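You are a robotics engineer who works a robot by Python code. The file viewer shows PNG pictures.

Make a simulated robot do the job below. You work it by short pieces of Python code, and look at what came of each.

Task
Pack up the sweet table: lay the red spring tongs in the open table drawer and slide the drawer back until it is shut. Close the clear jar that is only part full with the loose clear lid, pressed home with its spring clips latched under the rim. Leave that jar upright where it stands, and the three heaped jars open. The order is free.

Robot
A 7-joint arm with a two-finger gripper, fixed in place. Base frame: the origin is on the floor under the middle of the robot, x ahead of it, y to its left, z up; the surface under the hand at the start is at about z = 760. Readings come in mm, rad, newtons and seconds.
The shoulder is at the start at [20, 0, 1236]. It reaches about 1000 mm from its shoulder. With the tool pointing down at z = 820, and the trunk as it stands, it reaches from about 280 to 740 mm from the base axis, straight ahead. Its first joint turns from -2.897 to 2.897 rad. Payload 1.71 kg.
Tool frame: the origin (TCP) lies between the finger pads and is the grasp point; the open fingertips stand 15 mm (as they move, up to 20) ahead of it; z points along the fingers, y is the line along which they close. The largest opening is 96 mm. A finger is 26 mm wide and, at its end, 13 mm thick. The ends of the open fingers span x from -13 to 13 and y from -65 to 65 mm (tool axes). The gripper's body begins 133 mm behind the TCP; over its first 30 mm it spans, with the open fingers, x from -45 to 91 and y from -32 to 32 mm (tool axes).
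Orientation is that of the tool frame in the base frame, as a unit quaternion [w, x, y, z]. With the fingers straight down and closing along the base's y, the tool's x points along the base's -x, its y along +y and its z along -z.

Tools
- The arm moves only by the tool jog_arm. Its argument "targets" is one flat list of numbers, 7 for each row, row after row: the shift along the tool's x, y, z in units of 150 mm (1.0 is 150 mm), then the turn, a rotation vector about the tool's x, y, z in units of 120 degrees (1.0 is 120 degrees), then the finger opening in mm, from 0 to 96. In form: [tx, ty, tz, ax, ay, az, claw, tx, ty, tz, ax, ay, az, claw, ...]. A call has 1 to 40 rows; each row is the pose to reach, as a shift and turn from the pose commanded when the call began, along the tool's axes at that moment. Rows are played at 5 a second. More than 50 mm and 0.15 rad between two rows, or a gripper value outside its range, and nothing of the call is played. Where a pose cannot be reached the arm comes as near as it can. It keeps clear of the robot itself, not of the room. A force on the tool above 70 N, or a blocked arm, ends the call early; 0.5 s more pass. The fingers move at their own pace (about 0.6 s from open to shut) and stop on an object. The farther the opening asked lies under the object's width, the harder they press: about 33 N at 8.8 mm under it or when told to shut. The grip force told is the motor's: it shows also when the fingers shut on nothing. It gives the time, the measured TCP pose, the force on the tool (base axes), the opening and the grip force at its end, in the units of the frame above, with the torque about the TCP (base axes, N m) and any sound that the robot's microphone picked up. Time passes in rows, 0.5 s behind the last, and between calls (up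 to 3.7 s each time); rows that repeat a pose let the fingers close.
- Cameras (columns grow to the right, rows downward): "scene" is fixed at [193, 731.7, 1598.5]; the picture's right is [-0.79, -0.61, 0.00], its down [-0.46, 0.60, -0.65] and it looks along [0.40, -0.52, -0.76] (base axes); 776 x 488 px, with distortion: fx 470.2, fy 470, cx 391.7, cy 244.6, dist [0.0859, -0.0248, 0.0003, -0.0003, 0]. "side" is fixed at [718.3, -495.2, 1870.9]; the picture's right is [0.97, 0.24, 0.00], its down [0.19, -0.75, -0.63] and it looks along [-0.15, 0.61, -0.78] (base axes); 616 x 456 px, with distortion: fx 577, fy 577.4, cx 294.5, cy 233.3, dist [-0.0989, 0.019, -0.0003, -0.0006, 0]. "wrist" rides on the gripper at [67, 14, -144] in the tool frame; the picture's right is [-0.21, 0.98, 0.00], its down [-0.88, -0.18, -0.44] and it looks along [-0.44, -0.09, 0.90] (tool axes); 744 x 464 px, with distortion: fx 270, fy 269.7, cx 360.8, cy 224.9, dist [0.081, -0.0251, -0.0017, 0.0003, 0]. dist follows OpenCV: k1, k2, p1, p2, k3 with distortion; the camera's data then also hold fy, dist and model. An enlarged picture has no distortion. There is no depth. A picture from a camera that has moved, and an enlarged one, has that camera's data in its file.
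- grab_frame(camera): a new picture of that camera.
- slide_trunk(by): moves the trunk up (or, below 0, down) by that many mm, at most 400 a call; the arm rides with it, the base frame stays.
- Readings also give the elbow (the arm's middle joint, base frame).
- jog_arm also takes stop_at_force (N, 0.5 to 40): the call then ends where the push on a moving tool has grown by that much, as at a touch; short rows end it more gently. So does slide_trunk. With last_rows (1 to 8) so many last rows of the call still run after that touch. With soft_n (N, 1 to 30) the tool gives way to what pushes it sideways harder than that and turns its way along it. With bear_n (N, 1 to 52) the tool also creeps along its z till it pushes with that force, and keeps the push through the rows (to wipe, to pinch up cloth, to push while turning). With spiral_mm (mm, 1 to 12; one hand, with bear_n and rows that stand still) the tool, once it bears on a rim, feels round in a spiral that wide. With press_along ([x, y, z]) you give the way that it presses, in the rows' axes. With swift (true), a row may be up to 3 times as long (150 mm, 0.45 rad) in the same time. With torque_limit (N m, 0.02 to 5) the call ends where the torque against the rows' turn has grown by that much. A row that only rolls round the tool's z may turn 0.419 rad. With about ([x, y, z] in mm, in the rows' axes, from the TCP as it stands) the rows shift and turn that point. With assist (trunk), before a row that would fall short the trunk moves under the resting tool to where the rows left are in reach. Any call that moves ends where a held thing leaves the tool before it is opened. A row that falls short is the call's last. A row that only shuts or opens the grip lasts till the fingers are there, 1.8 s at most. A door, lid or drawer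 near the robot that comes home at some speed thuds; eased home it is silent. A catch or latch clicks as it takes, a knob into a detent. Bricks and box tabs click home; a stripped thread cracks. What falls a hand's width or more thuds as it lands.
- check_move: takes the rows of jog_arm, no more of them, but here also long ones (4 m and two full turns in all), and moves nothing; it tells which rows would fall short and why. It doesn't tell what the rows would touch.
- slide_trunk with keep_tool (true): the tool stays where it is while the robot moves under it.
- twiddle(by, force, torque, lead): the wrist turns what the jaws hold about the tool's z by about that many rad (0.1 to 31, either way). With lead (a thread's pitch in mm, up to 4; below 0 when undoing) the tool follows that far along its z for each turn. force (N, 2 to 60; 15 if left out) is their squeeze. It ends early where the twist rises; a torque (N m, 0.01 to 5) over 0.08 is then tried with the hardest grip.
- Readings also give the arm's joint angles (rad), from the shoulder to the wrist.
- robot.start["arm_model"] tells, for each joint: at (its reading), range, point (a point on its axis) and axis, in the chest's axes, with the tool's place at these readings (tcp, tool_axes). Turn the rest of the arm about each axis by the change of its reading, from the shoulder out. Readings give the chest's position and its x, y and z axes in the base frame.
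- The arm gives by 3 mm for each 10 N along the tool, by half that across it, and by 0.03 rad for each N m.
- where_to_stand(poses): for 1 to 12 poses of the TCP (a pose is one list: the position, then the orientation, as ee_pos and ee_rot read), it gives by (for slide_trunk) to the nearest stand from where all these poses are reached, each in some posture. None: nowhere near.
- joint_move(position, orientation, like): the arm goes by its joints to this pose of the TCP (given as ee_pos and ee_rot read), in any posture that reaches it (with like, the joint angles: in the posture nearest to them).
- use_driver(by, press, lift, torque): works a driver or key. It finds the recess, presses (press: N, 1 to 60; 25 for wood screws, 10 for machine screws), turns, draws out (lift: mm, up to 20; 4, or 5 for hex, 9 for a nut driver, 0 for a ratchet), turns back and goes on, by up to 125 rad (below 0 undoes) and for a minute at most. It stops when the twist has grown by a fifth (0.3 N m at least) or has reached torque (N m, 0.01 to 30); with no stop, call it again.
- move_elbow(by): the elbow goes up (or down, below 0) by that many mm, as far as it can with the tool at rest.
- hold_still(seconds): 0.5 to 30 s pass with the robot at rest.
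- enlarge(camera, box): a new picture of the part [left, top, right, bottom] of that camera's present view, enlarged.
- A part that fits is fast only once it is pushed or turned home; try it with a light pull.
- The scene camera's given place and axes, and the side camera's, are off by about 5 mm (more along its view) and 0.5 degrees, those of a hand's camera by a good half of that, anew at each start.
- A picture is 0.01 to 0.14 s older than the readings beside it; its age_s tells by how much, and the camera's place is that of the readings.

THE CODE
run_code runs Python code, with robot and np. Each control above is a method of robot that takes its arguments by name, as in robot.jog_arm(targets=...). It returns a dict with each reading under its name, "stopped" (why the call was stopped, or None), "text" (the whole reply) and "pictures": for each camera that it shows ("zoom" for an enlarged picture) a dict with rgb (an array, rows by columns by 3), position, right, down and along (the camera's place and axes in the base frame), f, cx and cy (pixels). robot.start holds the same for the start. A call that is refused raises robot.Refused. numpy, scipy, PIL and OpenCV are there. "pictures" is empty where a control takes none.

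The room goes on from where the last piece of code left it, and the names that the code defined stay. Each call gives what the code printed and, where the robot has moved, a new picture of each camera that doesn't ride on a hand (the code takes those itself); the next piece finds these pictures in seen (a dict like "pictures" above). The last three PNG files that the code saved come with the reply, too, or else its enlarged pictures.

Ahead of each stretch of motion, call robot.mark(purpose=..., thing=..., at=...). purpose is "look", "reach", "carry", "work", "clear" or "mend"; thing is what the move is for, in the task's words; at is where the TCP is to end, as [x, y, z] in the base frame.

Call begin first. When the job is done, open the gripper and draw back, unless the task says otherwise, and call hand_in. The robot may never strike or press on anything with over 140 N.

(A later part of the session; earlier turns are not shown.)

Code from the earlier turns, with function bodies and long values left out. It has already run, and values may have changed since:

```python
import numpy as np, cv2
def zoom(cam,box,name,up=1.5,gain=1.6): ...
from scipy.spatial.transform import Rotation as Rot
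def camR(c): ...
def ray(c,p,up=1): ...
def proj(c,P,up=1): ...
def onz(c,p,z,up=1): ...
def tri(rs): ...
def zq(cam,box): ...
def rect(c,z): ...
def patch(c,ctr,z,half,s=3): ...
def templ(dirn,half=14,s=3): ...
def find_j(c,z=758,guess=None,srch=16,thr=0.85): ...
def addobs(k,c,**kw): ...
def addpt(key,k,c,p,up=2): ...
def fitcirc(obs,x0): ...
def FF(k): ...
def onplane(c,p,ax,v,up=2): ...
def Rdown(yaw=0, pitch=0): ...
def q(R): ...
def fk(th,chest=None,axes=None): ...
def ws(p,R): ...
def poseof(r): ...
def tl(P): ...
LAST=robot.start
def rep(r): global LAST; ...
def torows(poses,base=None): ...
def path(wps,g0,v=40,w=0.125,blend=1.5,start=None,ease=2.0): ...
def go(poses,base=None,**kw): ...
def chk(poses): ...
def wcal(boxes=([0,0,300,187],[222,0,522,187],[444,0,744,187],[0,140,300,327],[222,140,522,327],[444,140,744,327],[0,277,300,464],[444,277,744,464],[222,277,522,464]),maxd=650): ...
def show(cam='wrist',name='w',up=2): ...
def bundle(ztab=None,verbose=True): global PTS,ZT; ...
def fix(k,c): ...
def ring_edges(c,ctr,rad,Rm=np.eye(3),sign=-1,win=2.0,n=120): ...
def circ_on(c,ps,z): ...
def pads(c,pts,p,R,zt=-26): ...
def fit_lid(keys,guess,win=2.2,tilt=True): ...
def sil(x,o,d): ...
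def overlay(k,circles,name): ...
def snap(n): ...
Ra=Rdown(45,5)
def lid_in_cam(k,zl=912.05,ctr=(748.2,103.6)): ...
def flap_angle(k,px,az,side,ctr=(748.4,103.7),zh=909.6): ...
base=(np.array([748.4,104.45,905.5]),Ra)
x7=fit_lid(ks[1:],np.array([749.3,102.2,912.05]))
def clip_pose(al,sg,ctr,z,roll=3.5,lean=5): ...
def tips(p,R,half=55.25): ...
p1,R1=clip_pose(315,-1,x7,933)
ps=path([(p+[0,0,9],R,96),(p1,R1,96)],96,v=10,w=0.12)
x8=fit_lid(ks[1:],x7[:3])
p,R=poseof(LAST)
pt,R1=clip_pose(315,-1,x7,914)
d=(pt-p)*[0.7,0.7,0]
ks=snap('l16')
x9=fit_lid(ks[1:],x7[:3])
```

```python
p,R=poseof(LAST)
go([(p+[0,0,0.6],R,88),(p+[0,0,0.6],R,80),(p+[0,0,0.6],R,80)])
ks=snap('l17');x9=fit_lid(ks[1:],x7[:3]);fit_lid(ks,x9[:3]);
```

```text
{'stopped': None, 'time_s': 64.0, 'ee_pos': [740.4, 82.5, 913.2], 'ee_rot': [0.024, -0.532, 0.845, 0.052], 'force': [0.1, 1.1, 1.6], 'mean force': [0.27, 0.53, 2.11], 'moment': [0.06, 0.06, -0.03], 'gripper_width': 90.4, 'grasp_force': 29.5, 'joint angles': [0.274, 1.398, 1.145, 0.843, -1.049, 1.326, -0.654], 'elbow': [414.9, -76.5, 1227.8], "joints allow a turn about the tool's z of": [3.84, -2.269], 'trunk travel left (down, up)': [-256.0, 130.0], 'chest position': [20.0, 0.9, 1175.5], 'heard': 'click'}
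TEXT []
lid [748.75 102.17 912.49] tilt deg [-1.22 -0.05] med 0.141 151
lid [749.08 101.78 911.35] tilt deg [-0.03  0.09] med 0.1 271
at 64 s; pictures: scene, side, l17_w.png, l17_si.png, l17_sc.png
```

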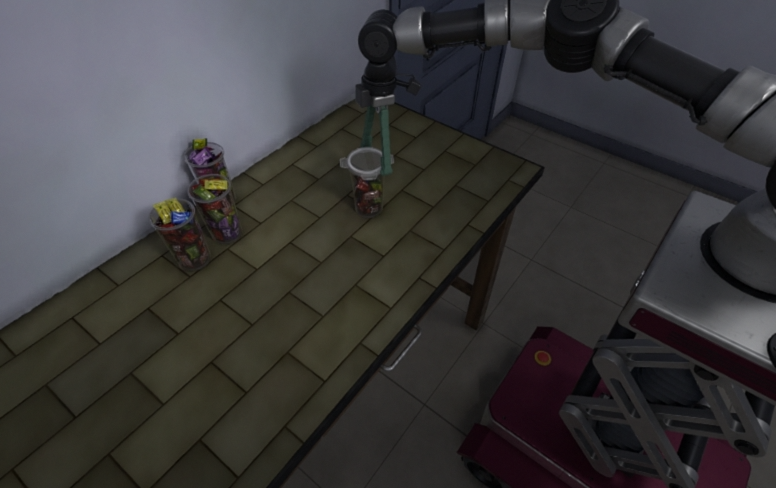

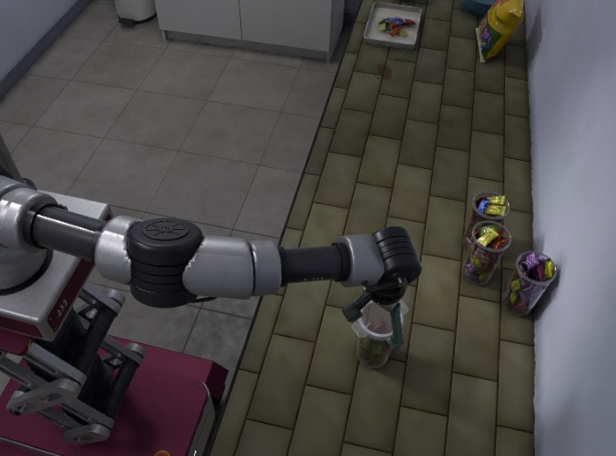

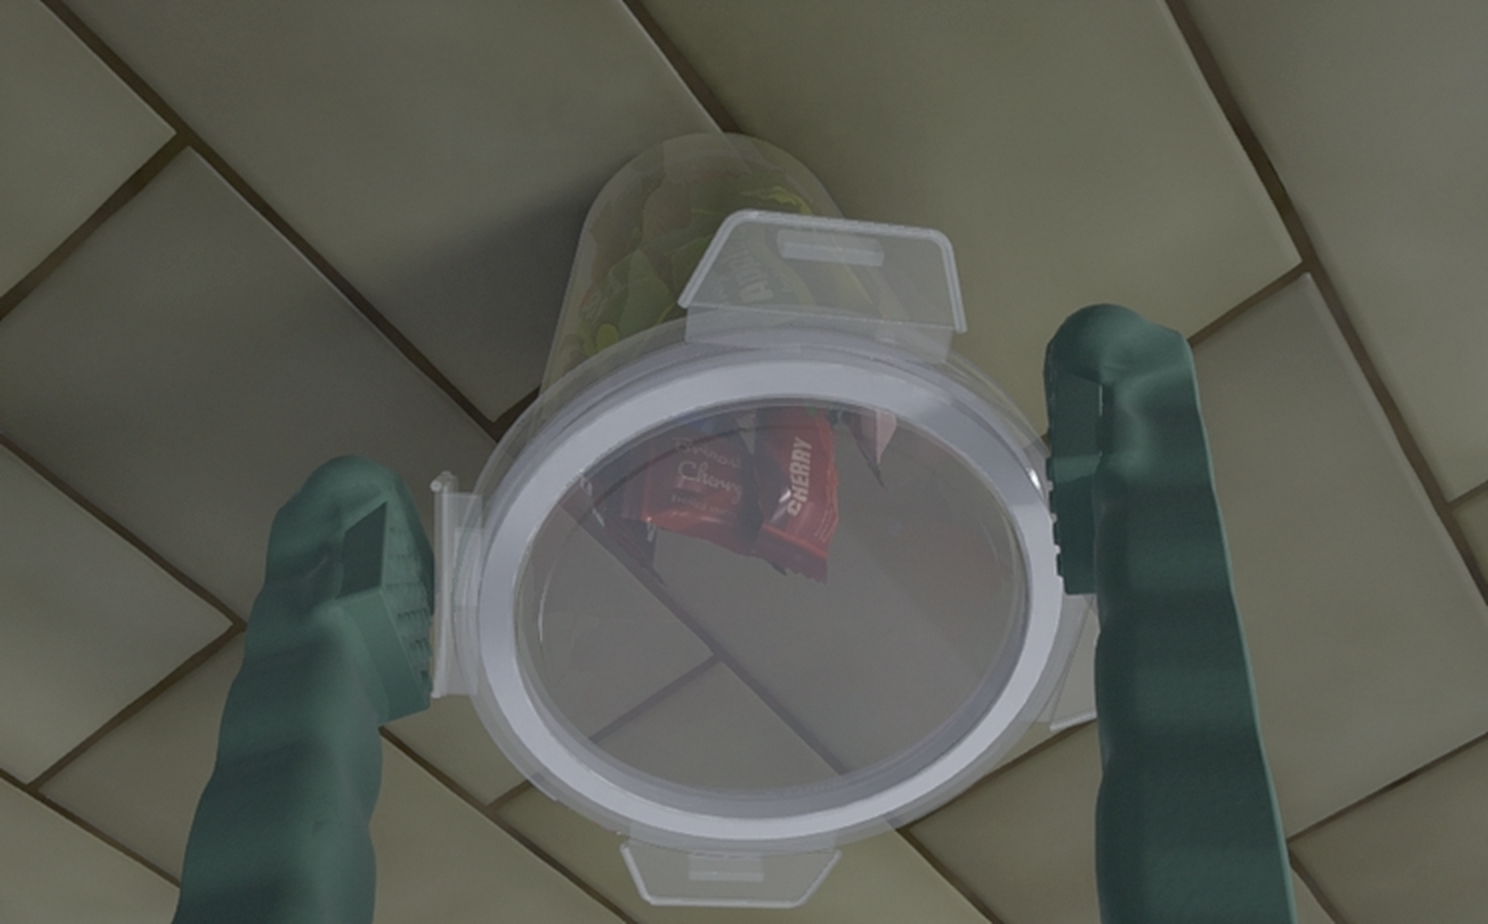

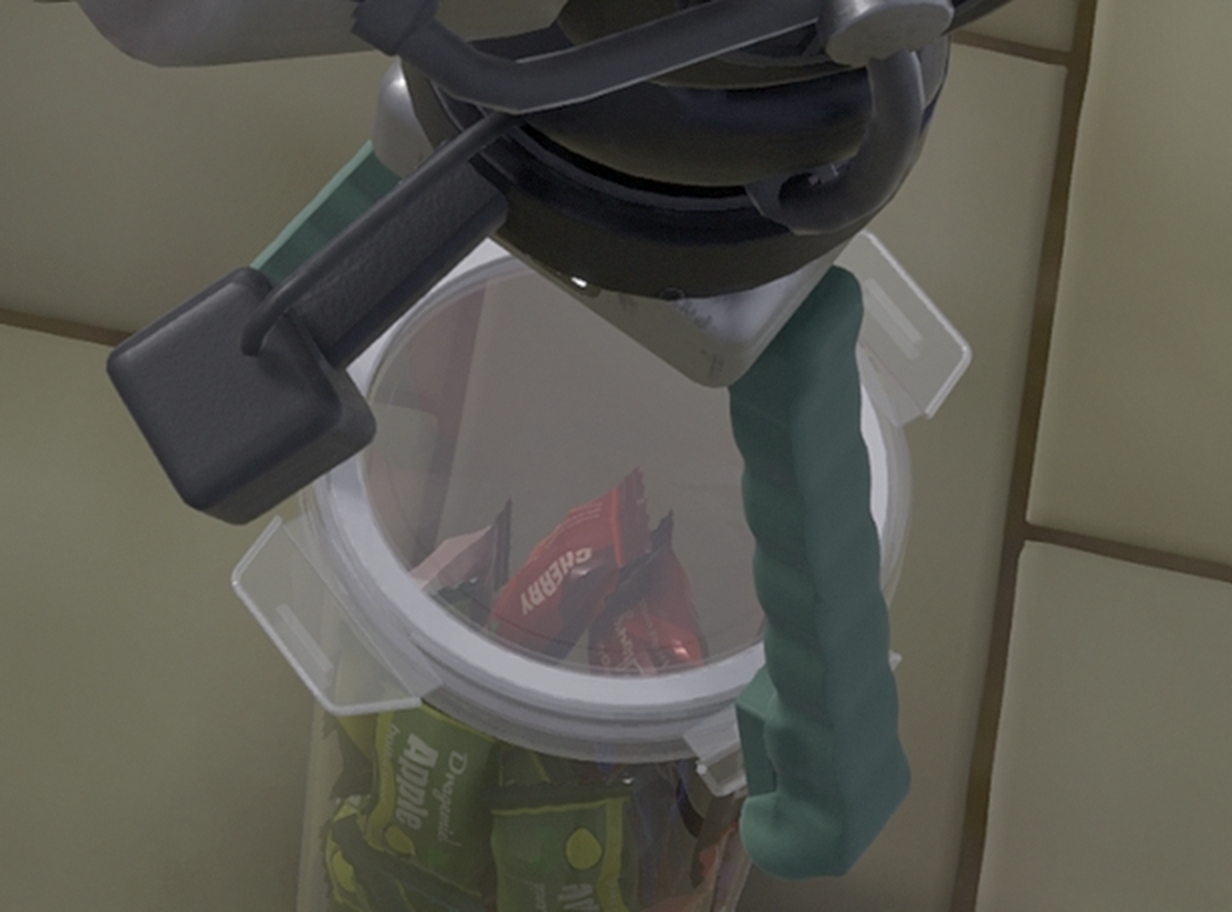

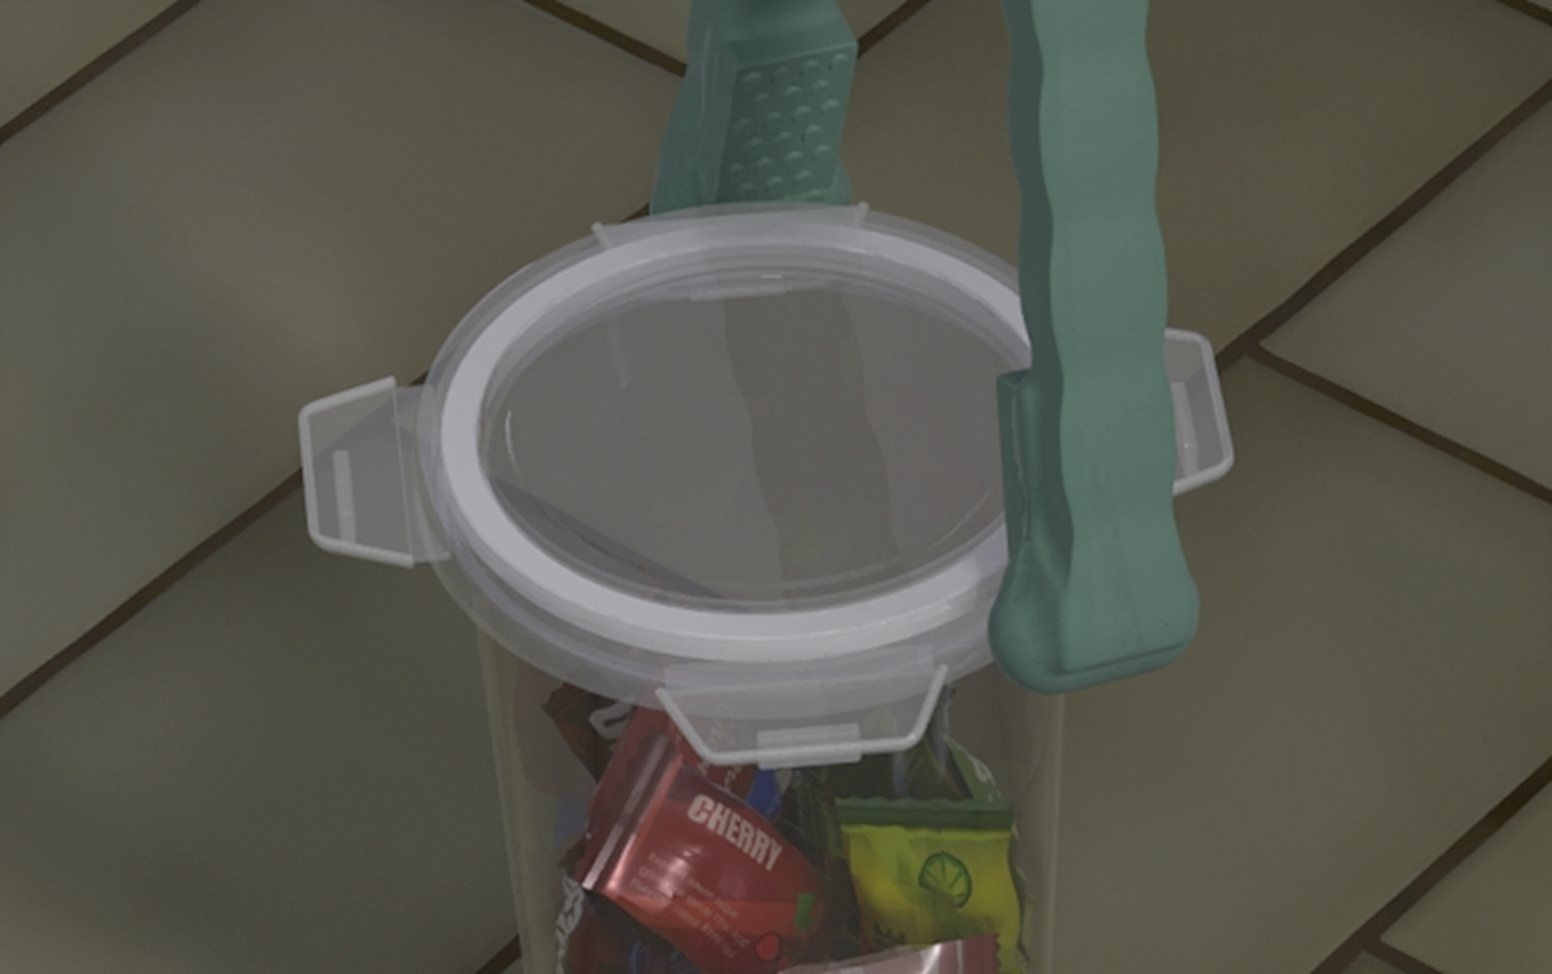

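```python
def to_clip(al,sg,ctr):
    p,R=poseof(LAST);p1,R1=clip_pose(al,sg,ctr,933)
    robot.mark(purpose='reach',thing='spring clips of the lid',at=[float(v) for v in p1])
    ps=[(p,R,96)]+path([(np.r_[p[:2],936],R,96),(p1+[0,0,1],R1,96)],96,v=11,w=0.125,ease=1.6)
    t=robot.check_move(targets=torows(ps+[(p1-[0,0,21],R1,96)]))['text'];print(len(ps),t)
    if 'every row' in t: go(ps)
    print('target',p1)
ctr=np.array([748.8,102.4,912.1])
to_clip(135,1,ctr)
ks=snap('l18');x9=fit_lid(ks[1:],ctr);fit_lid(ks,x9[:3]);
```

```text
11 every row is in reach
{'stopped': None, 'time_s': 66.8, 'ee_pos': [729.0, 95.8, 934.3], 'ee_rot': [0.048, -0.223, 0.973, -0.023], 'force': [0.0, -0.6, 0.1], 'moment': [0.03, -0.03, 0.01], 'gripper_width': 96.3, 'grasp_force': 0.0, 'joint angles': [0.262, 1.239, 0.995, 1.105, -1.087, 1.171, 0.232], 'elbow': [402.6, -70.5, 1284.9], "joints allow a turn about the tool's z of": [3.665, -3.142], 'trunk travel left (down, up)': [-256.0, 130.0], 'chest position': [19.7, 0.0, 1175.4]}
TEXT []
target [728.18  96.37 933.  ]
lid [748.98 102.76 912.13] tilt deg [0.1  0.14] med 0.175 214
lid [749.11 102.5  912.08] tilt deg [0.44 0.02] med 0.25 296
at 67 s; pictures: scene, side, l18_w.png, l18_si.png, l18_sc.png
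```

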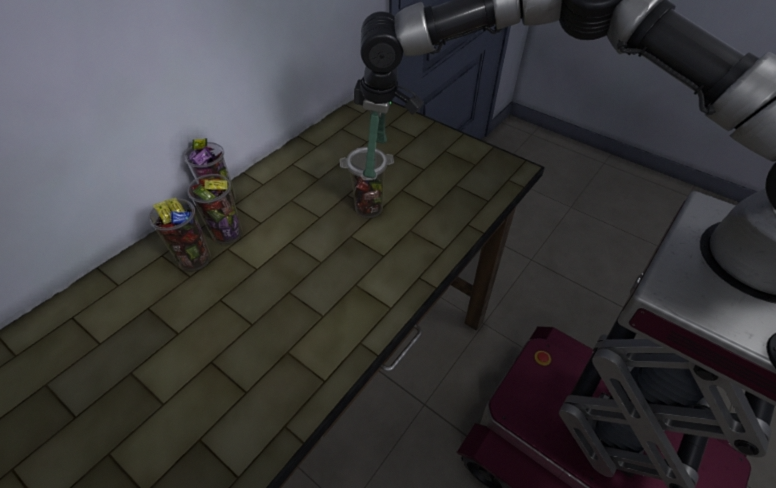

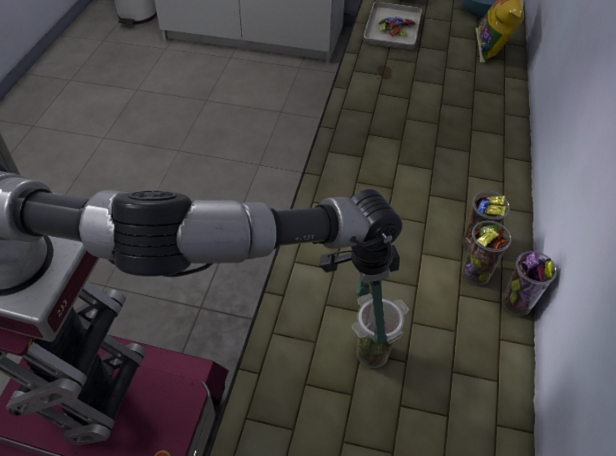

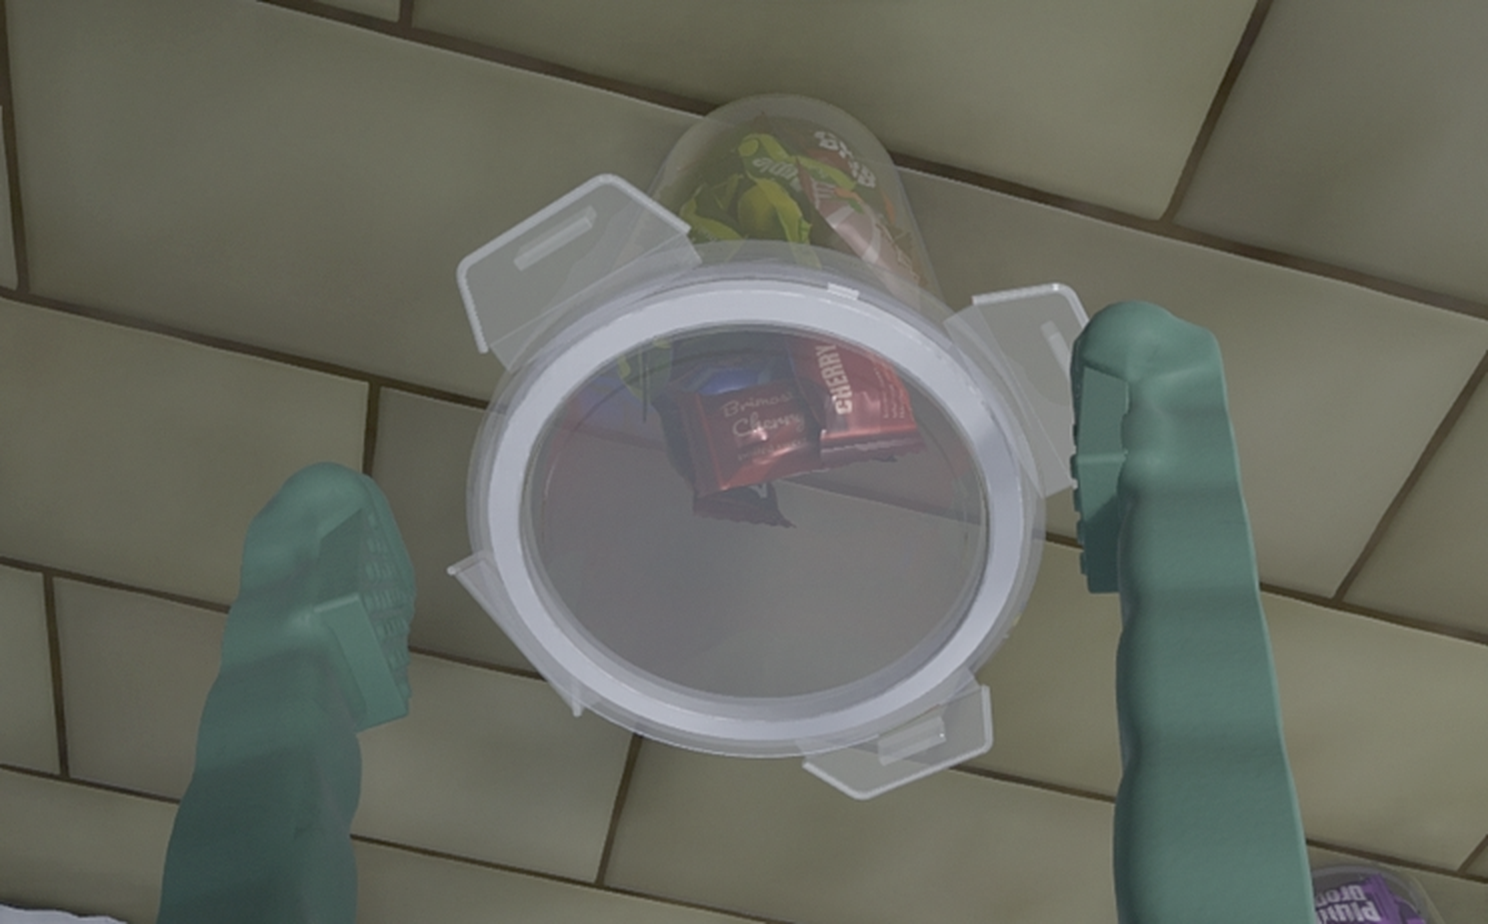

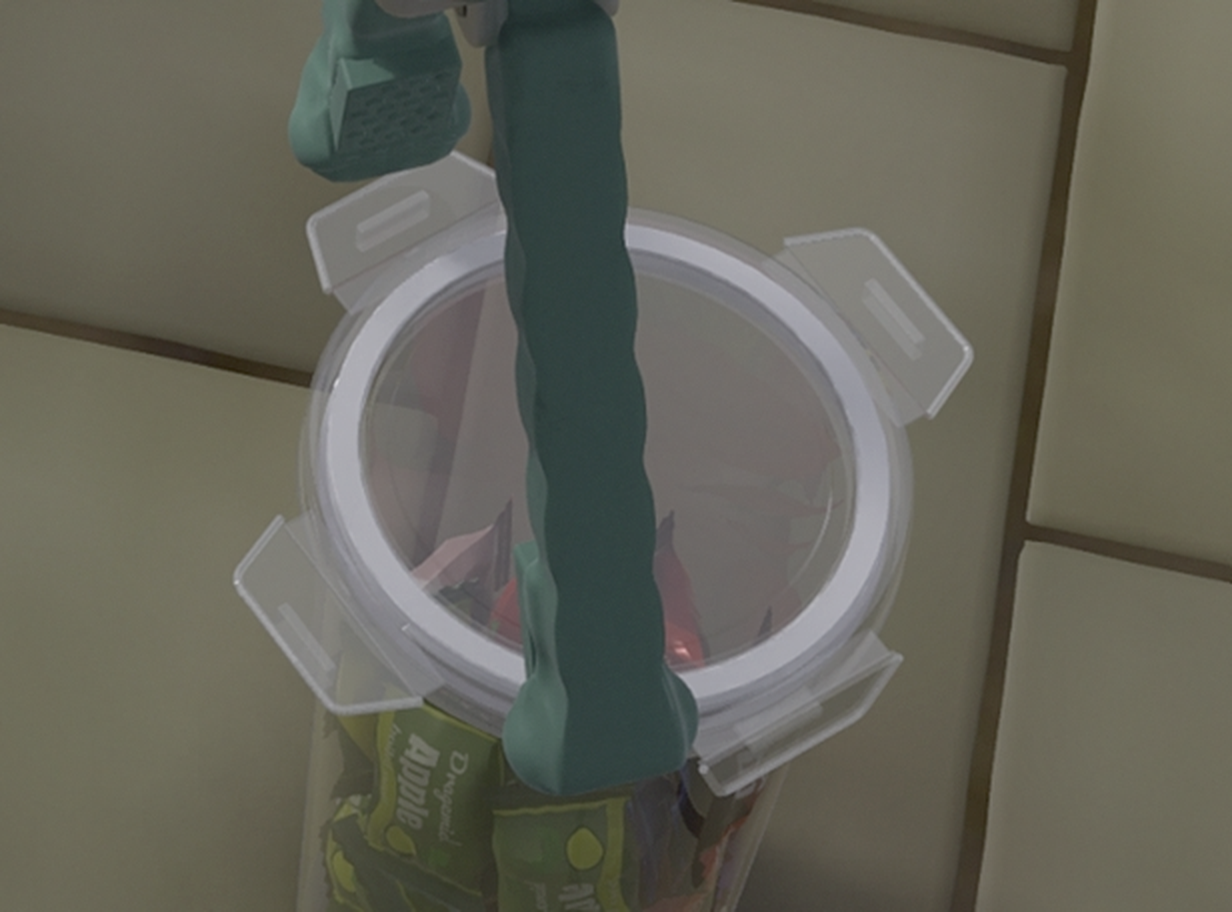

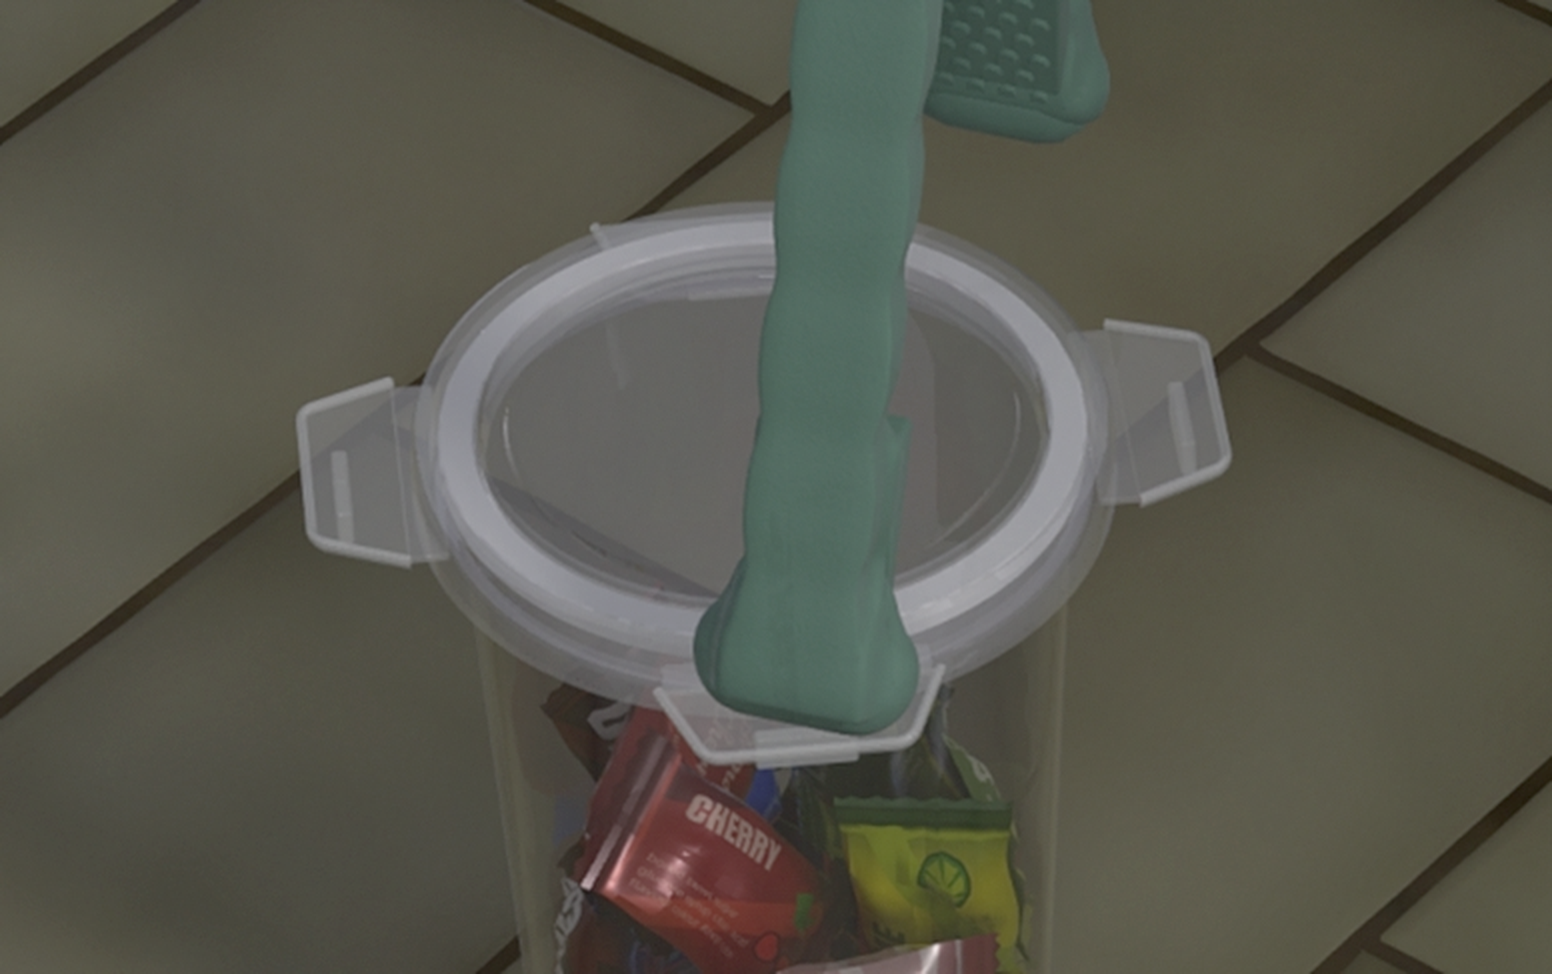

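```python
def do_clip(al,sg,ctr):
    p,R=poseof(LAST);pt,R1=clip_pose(al,sg,ctr,913.5);d=(pt-p)*[0.6,0.6,0]
    robot.mark(purpose='work',thing='spring clips of the lid',at=[float(v) for v in pt])
    r=go([(np.r_[(p+d)[:2],z],R,96) for z in np.linspace(p[2],913.3,6)[1:]],stop_at_force=6)
    p,R=poseof(LAST);print('target',pt,'err',p-pt)
    if p[2]<915.3 and np.linalg.norm((p-pt)[:2])<3.5:
        go([(p,R,88),(p,R,80)]);return True
    return False
ctr=np.array([749.0,102.7,912.1])
print(do_clip(135,1,ctr))
ks=snap('l19');x9=fit_lid(ks[1:],ctr);fit_lid(ks,x9[:3]);
```

```text
{'stopped': None, 'time_s': 68.3, 'ee_pos': [729.6, 96.1, 912.8], 'ee_rot': [0.047, -0.224, 0.973, -0.02], 'force': [-1.2, 1.6, 1.6], 'moment': [0.09, 0.02, 0.03], 'gripper_width': 96.3, 'grasp_force': 0.0, 'joint angles': [0.258, 1.265, 0.977, 1.103, -1.094, 1.14, 0.23], 'elbow': [406.7, -70.5, 1275.6], "joints allow a turn about the tool's z of": [3.665, -3.142], 'trunk travel left (down, up)': [-256.0, 130.0], 'chest position': [19.3, 0.2, 1175.4]}
TEXT []
target [728.38  96.67 913.5 ] err [ 1.22 -0.57 -0.7 ]
{'stopped': None, 'time_s': 69.3, 'ee_pos': [729.6, 95.8, 912.6], 'ee_rot': [0.051, -0.22, 0.974, -0.025], 'force': [-1.0, -1.4, 1.4], 'mean force': [-0.21, -0.34, 2.41], 'moment': [-0.04, -0.07, 0.01], 'gripper_width': 91.4, 'grasp_force': 30.8, 'joint angles': [0.258, 1.26, 0.97, 1.117, -1.101, 1.131, 0.25], 'elbow': [404.8, -68.5, 1277.7], "joints allow a turn about the tool's z of": [3.665, -3.142], 'trunk travel left (down, up)': [-256.0, 130.0], 'chest position': [19.4, 0.2, 1175.4], 'heard': 'click'}
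TEXT []
True
lid [750.12 102.29 912.26] tilt deg [-0.02  0.27] med 0.156 216
lid [750.31 102.21 912.27] tilt deg [0.02 0.51] med 0.191 316
at 69 s; pictures: scene, side, l19_w.png, l19_si.png, l19_sc.png
```

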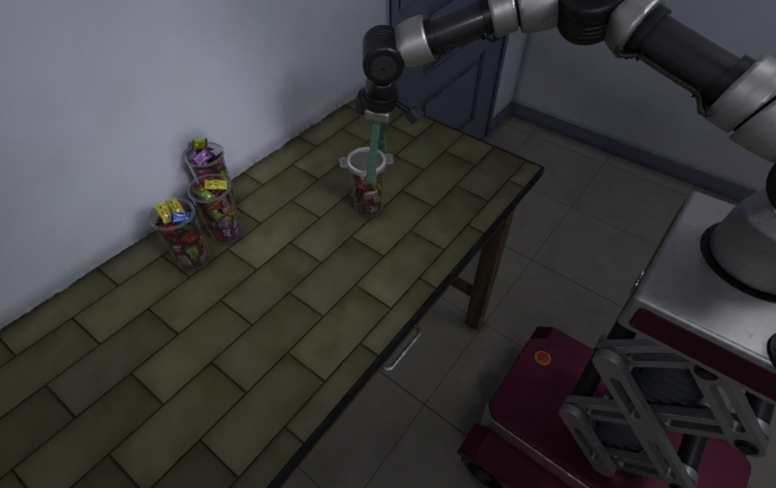

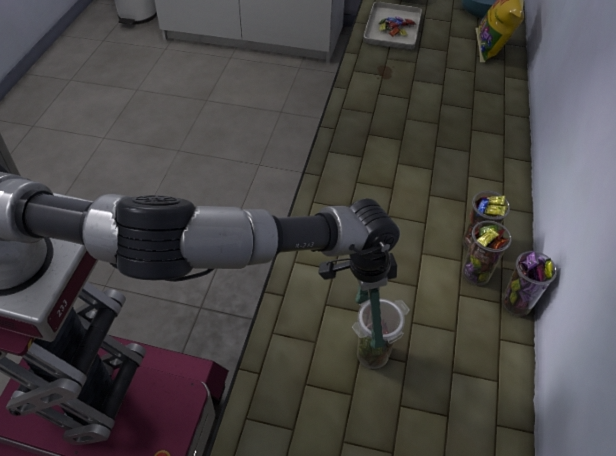

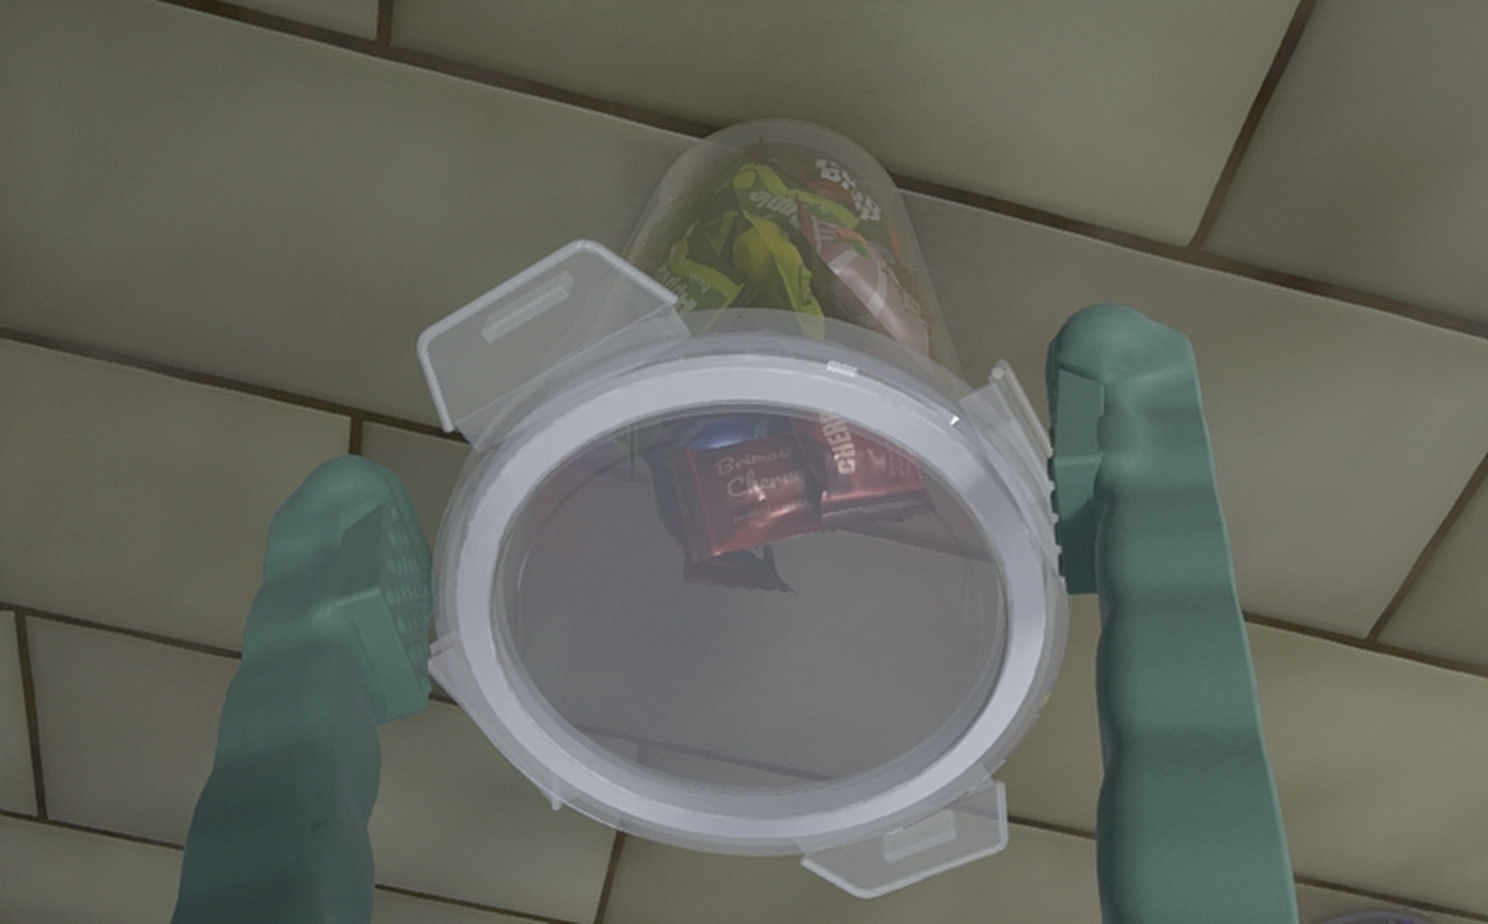

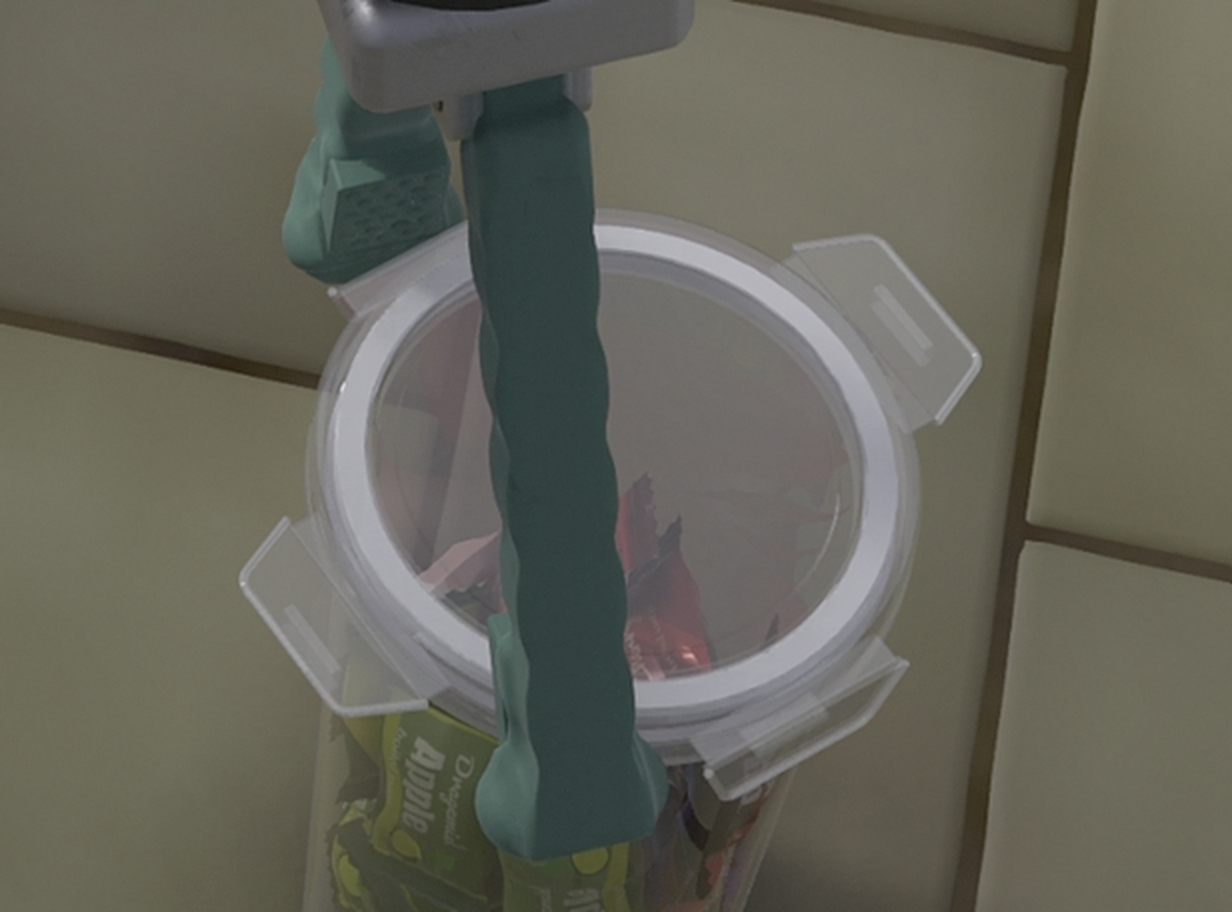

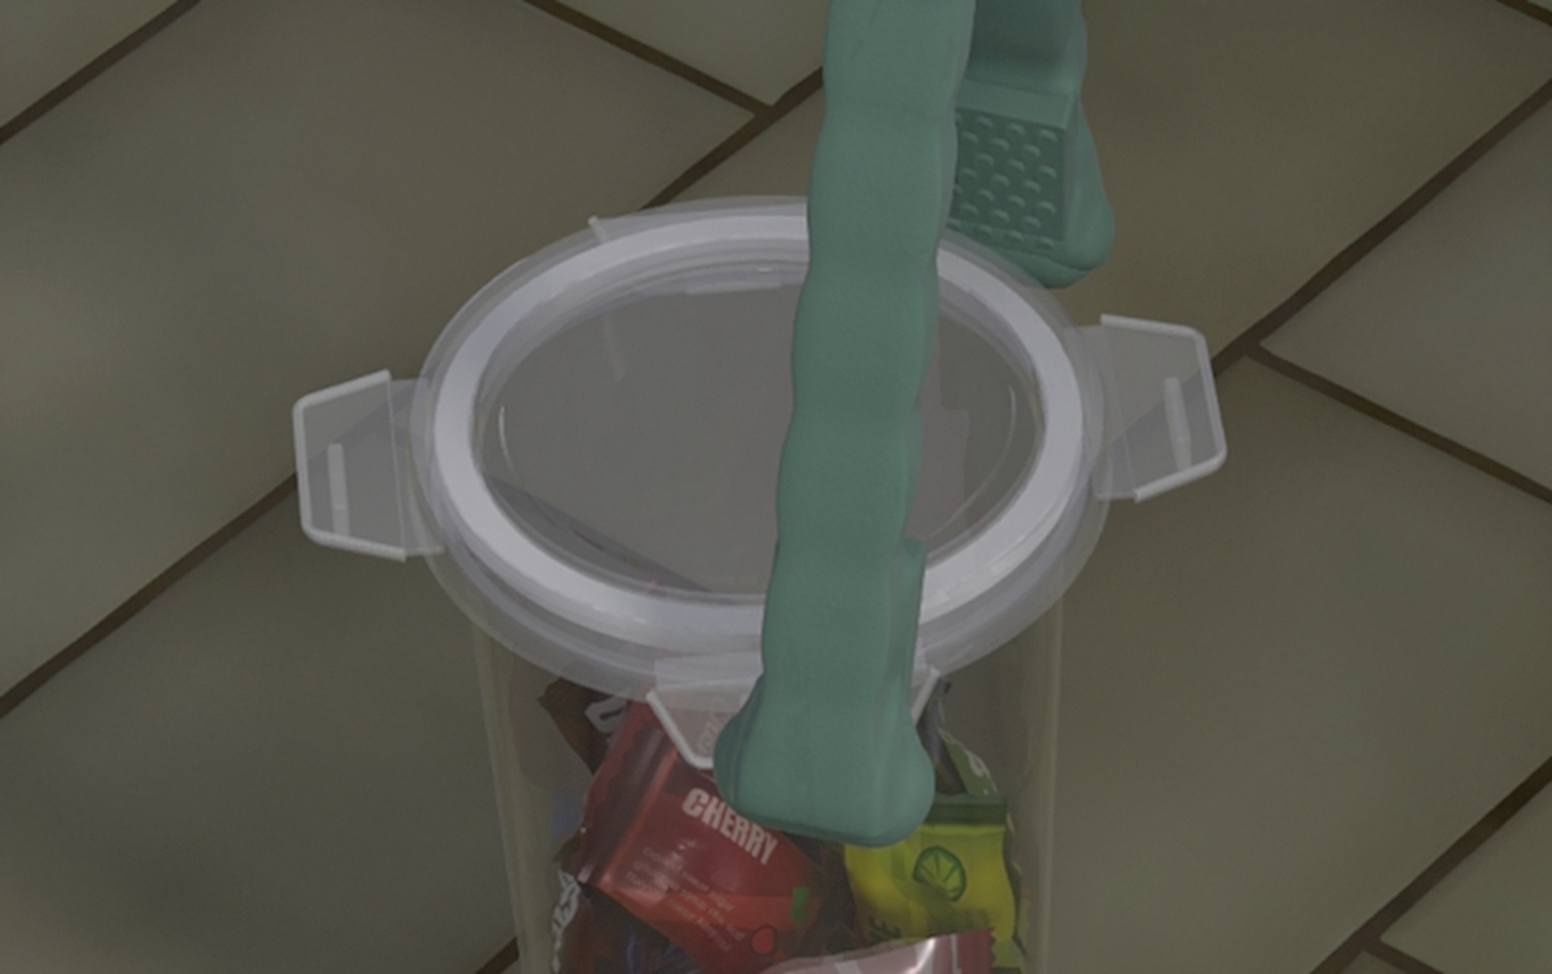

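```python
ctr=np.array([750.0,102.3,912.1])
to_clip(225,-1,ctr)
ks=snap('l20');x9=fit_lid(ks[1:],ctr);x10=fit_lid(ks,x9[:3]);
```

```text
12 every row is in reach
{'stopped': None, 'time_s': 72.5, 'ee_pos': [729.1, 111.0, 934.9], 'ee_rot': [0.049, 0.218, 0.975, 0.02], 'force': [-0.2, -0.2, 1.2], 'moment': [0.02, 0.05, 0.0], 'gripper_width': 96.1, 'grasp_force': 0.0, 'joint angles': [0.232, 1.21, 0.918, 1.103, -0.977, 1.107, 1.089], 'elbow': [402.0, -59.4, 1296.9], "joints allow a turn about the tool's z of": [2.793, -4.014], 'trunk travel left (down, up)': [-256.0, 130.0], 'chest position': [19.4, 0.1, 1175.9]}
TEXT []
target [730.41 110.49 933.  ]
lid [750.13 101.96 912.1 ] tilt deg [-0.03  0.04] med 0.1 213
lid [750.17 101.99 912.1 ] tilt deg [-0.08  0.09] med 0.147 269
at 73 s; pictures: scene, side, l20_w.png, l20_si.png, l20_sc.png
```

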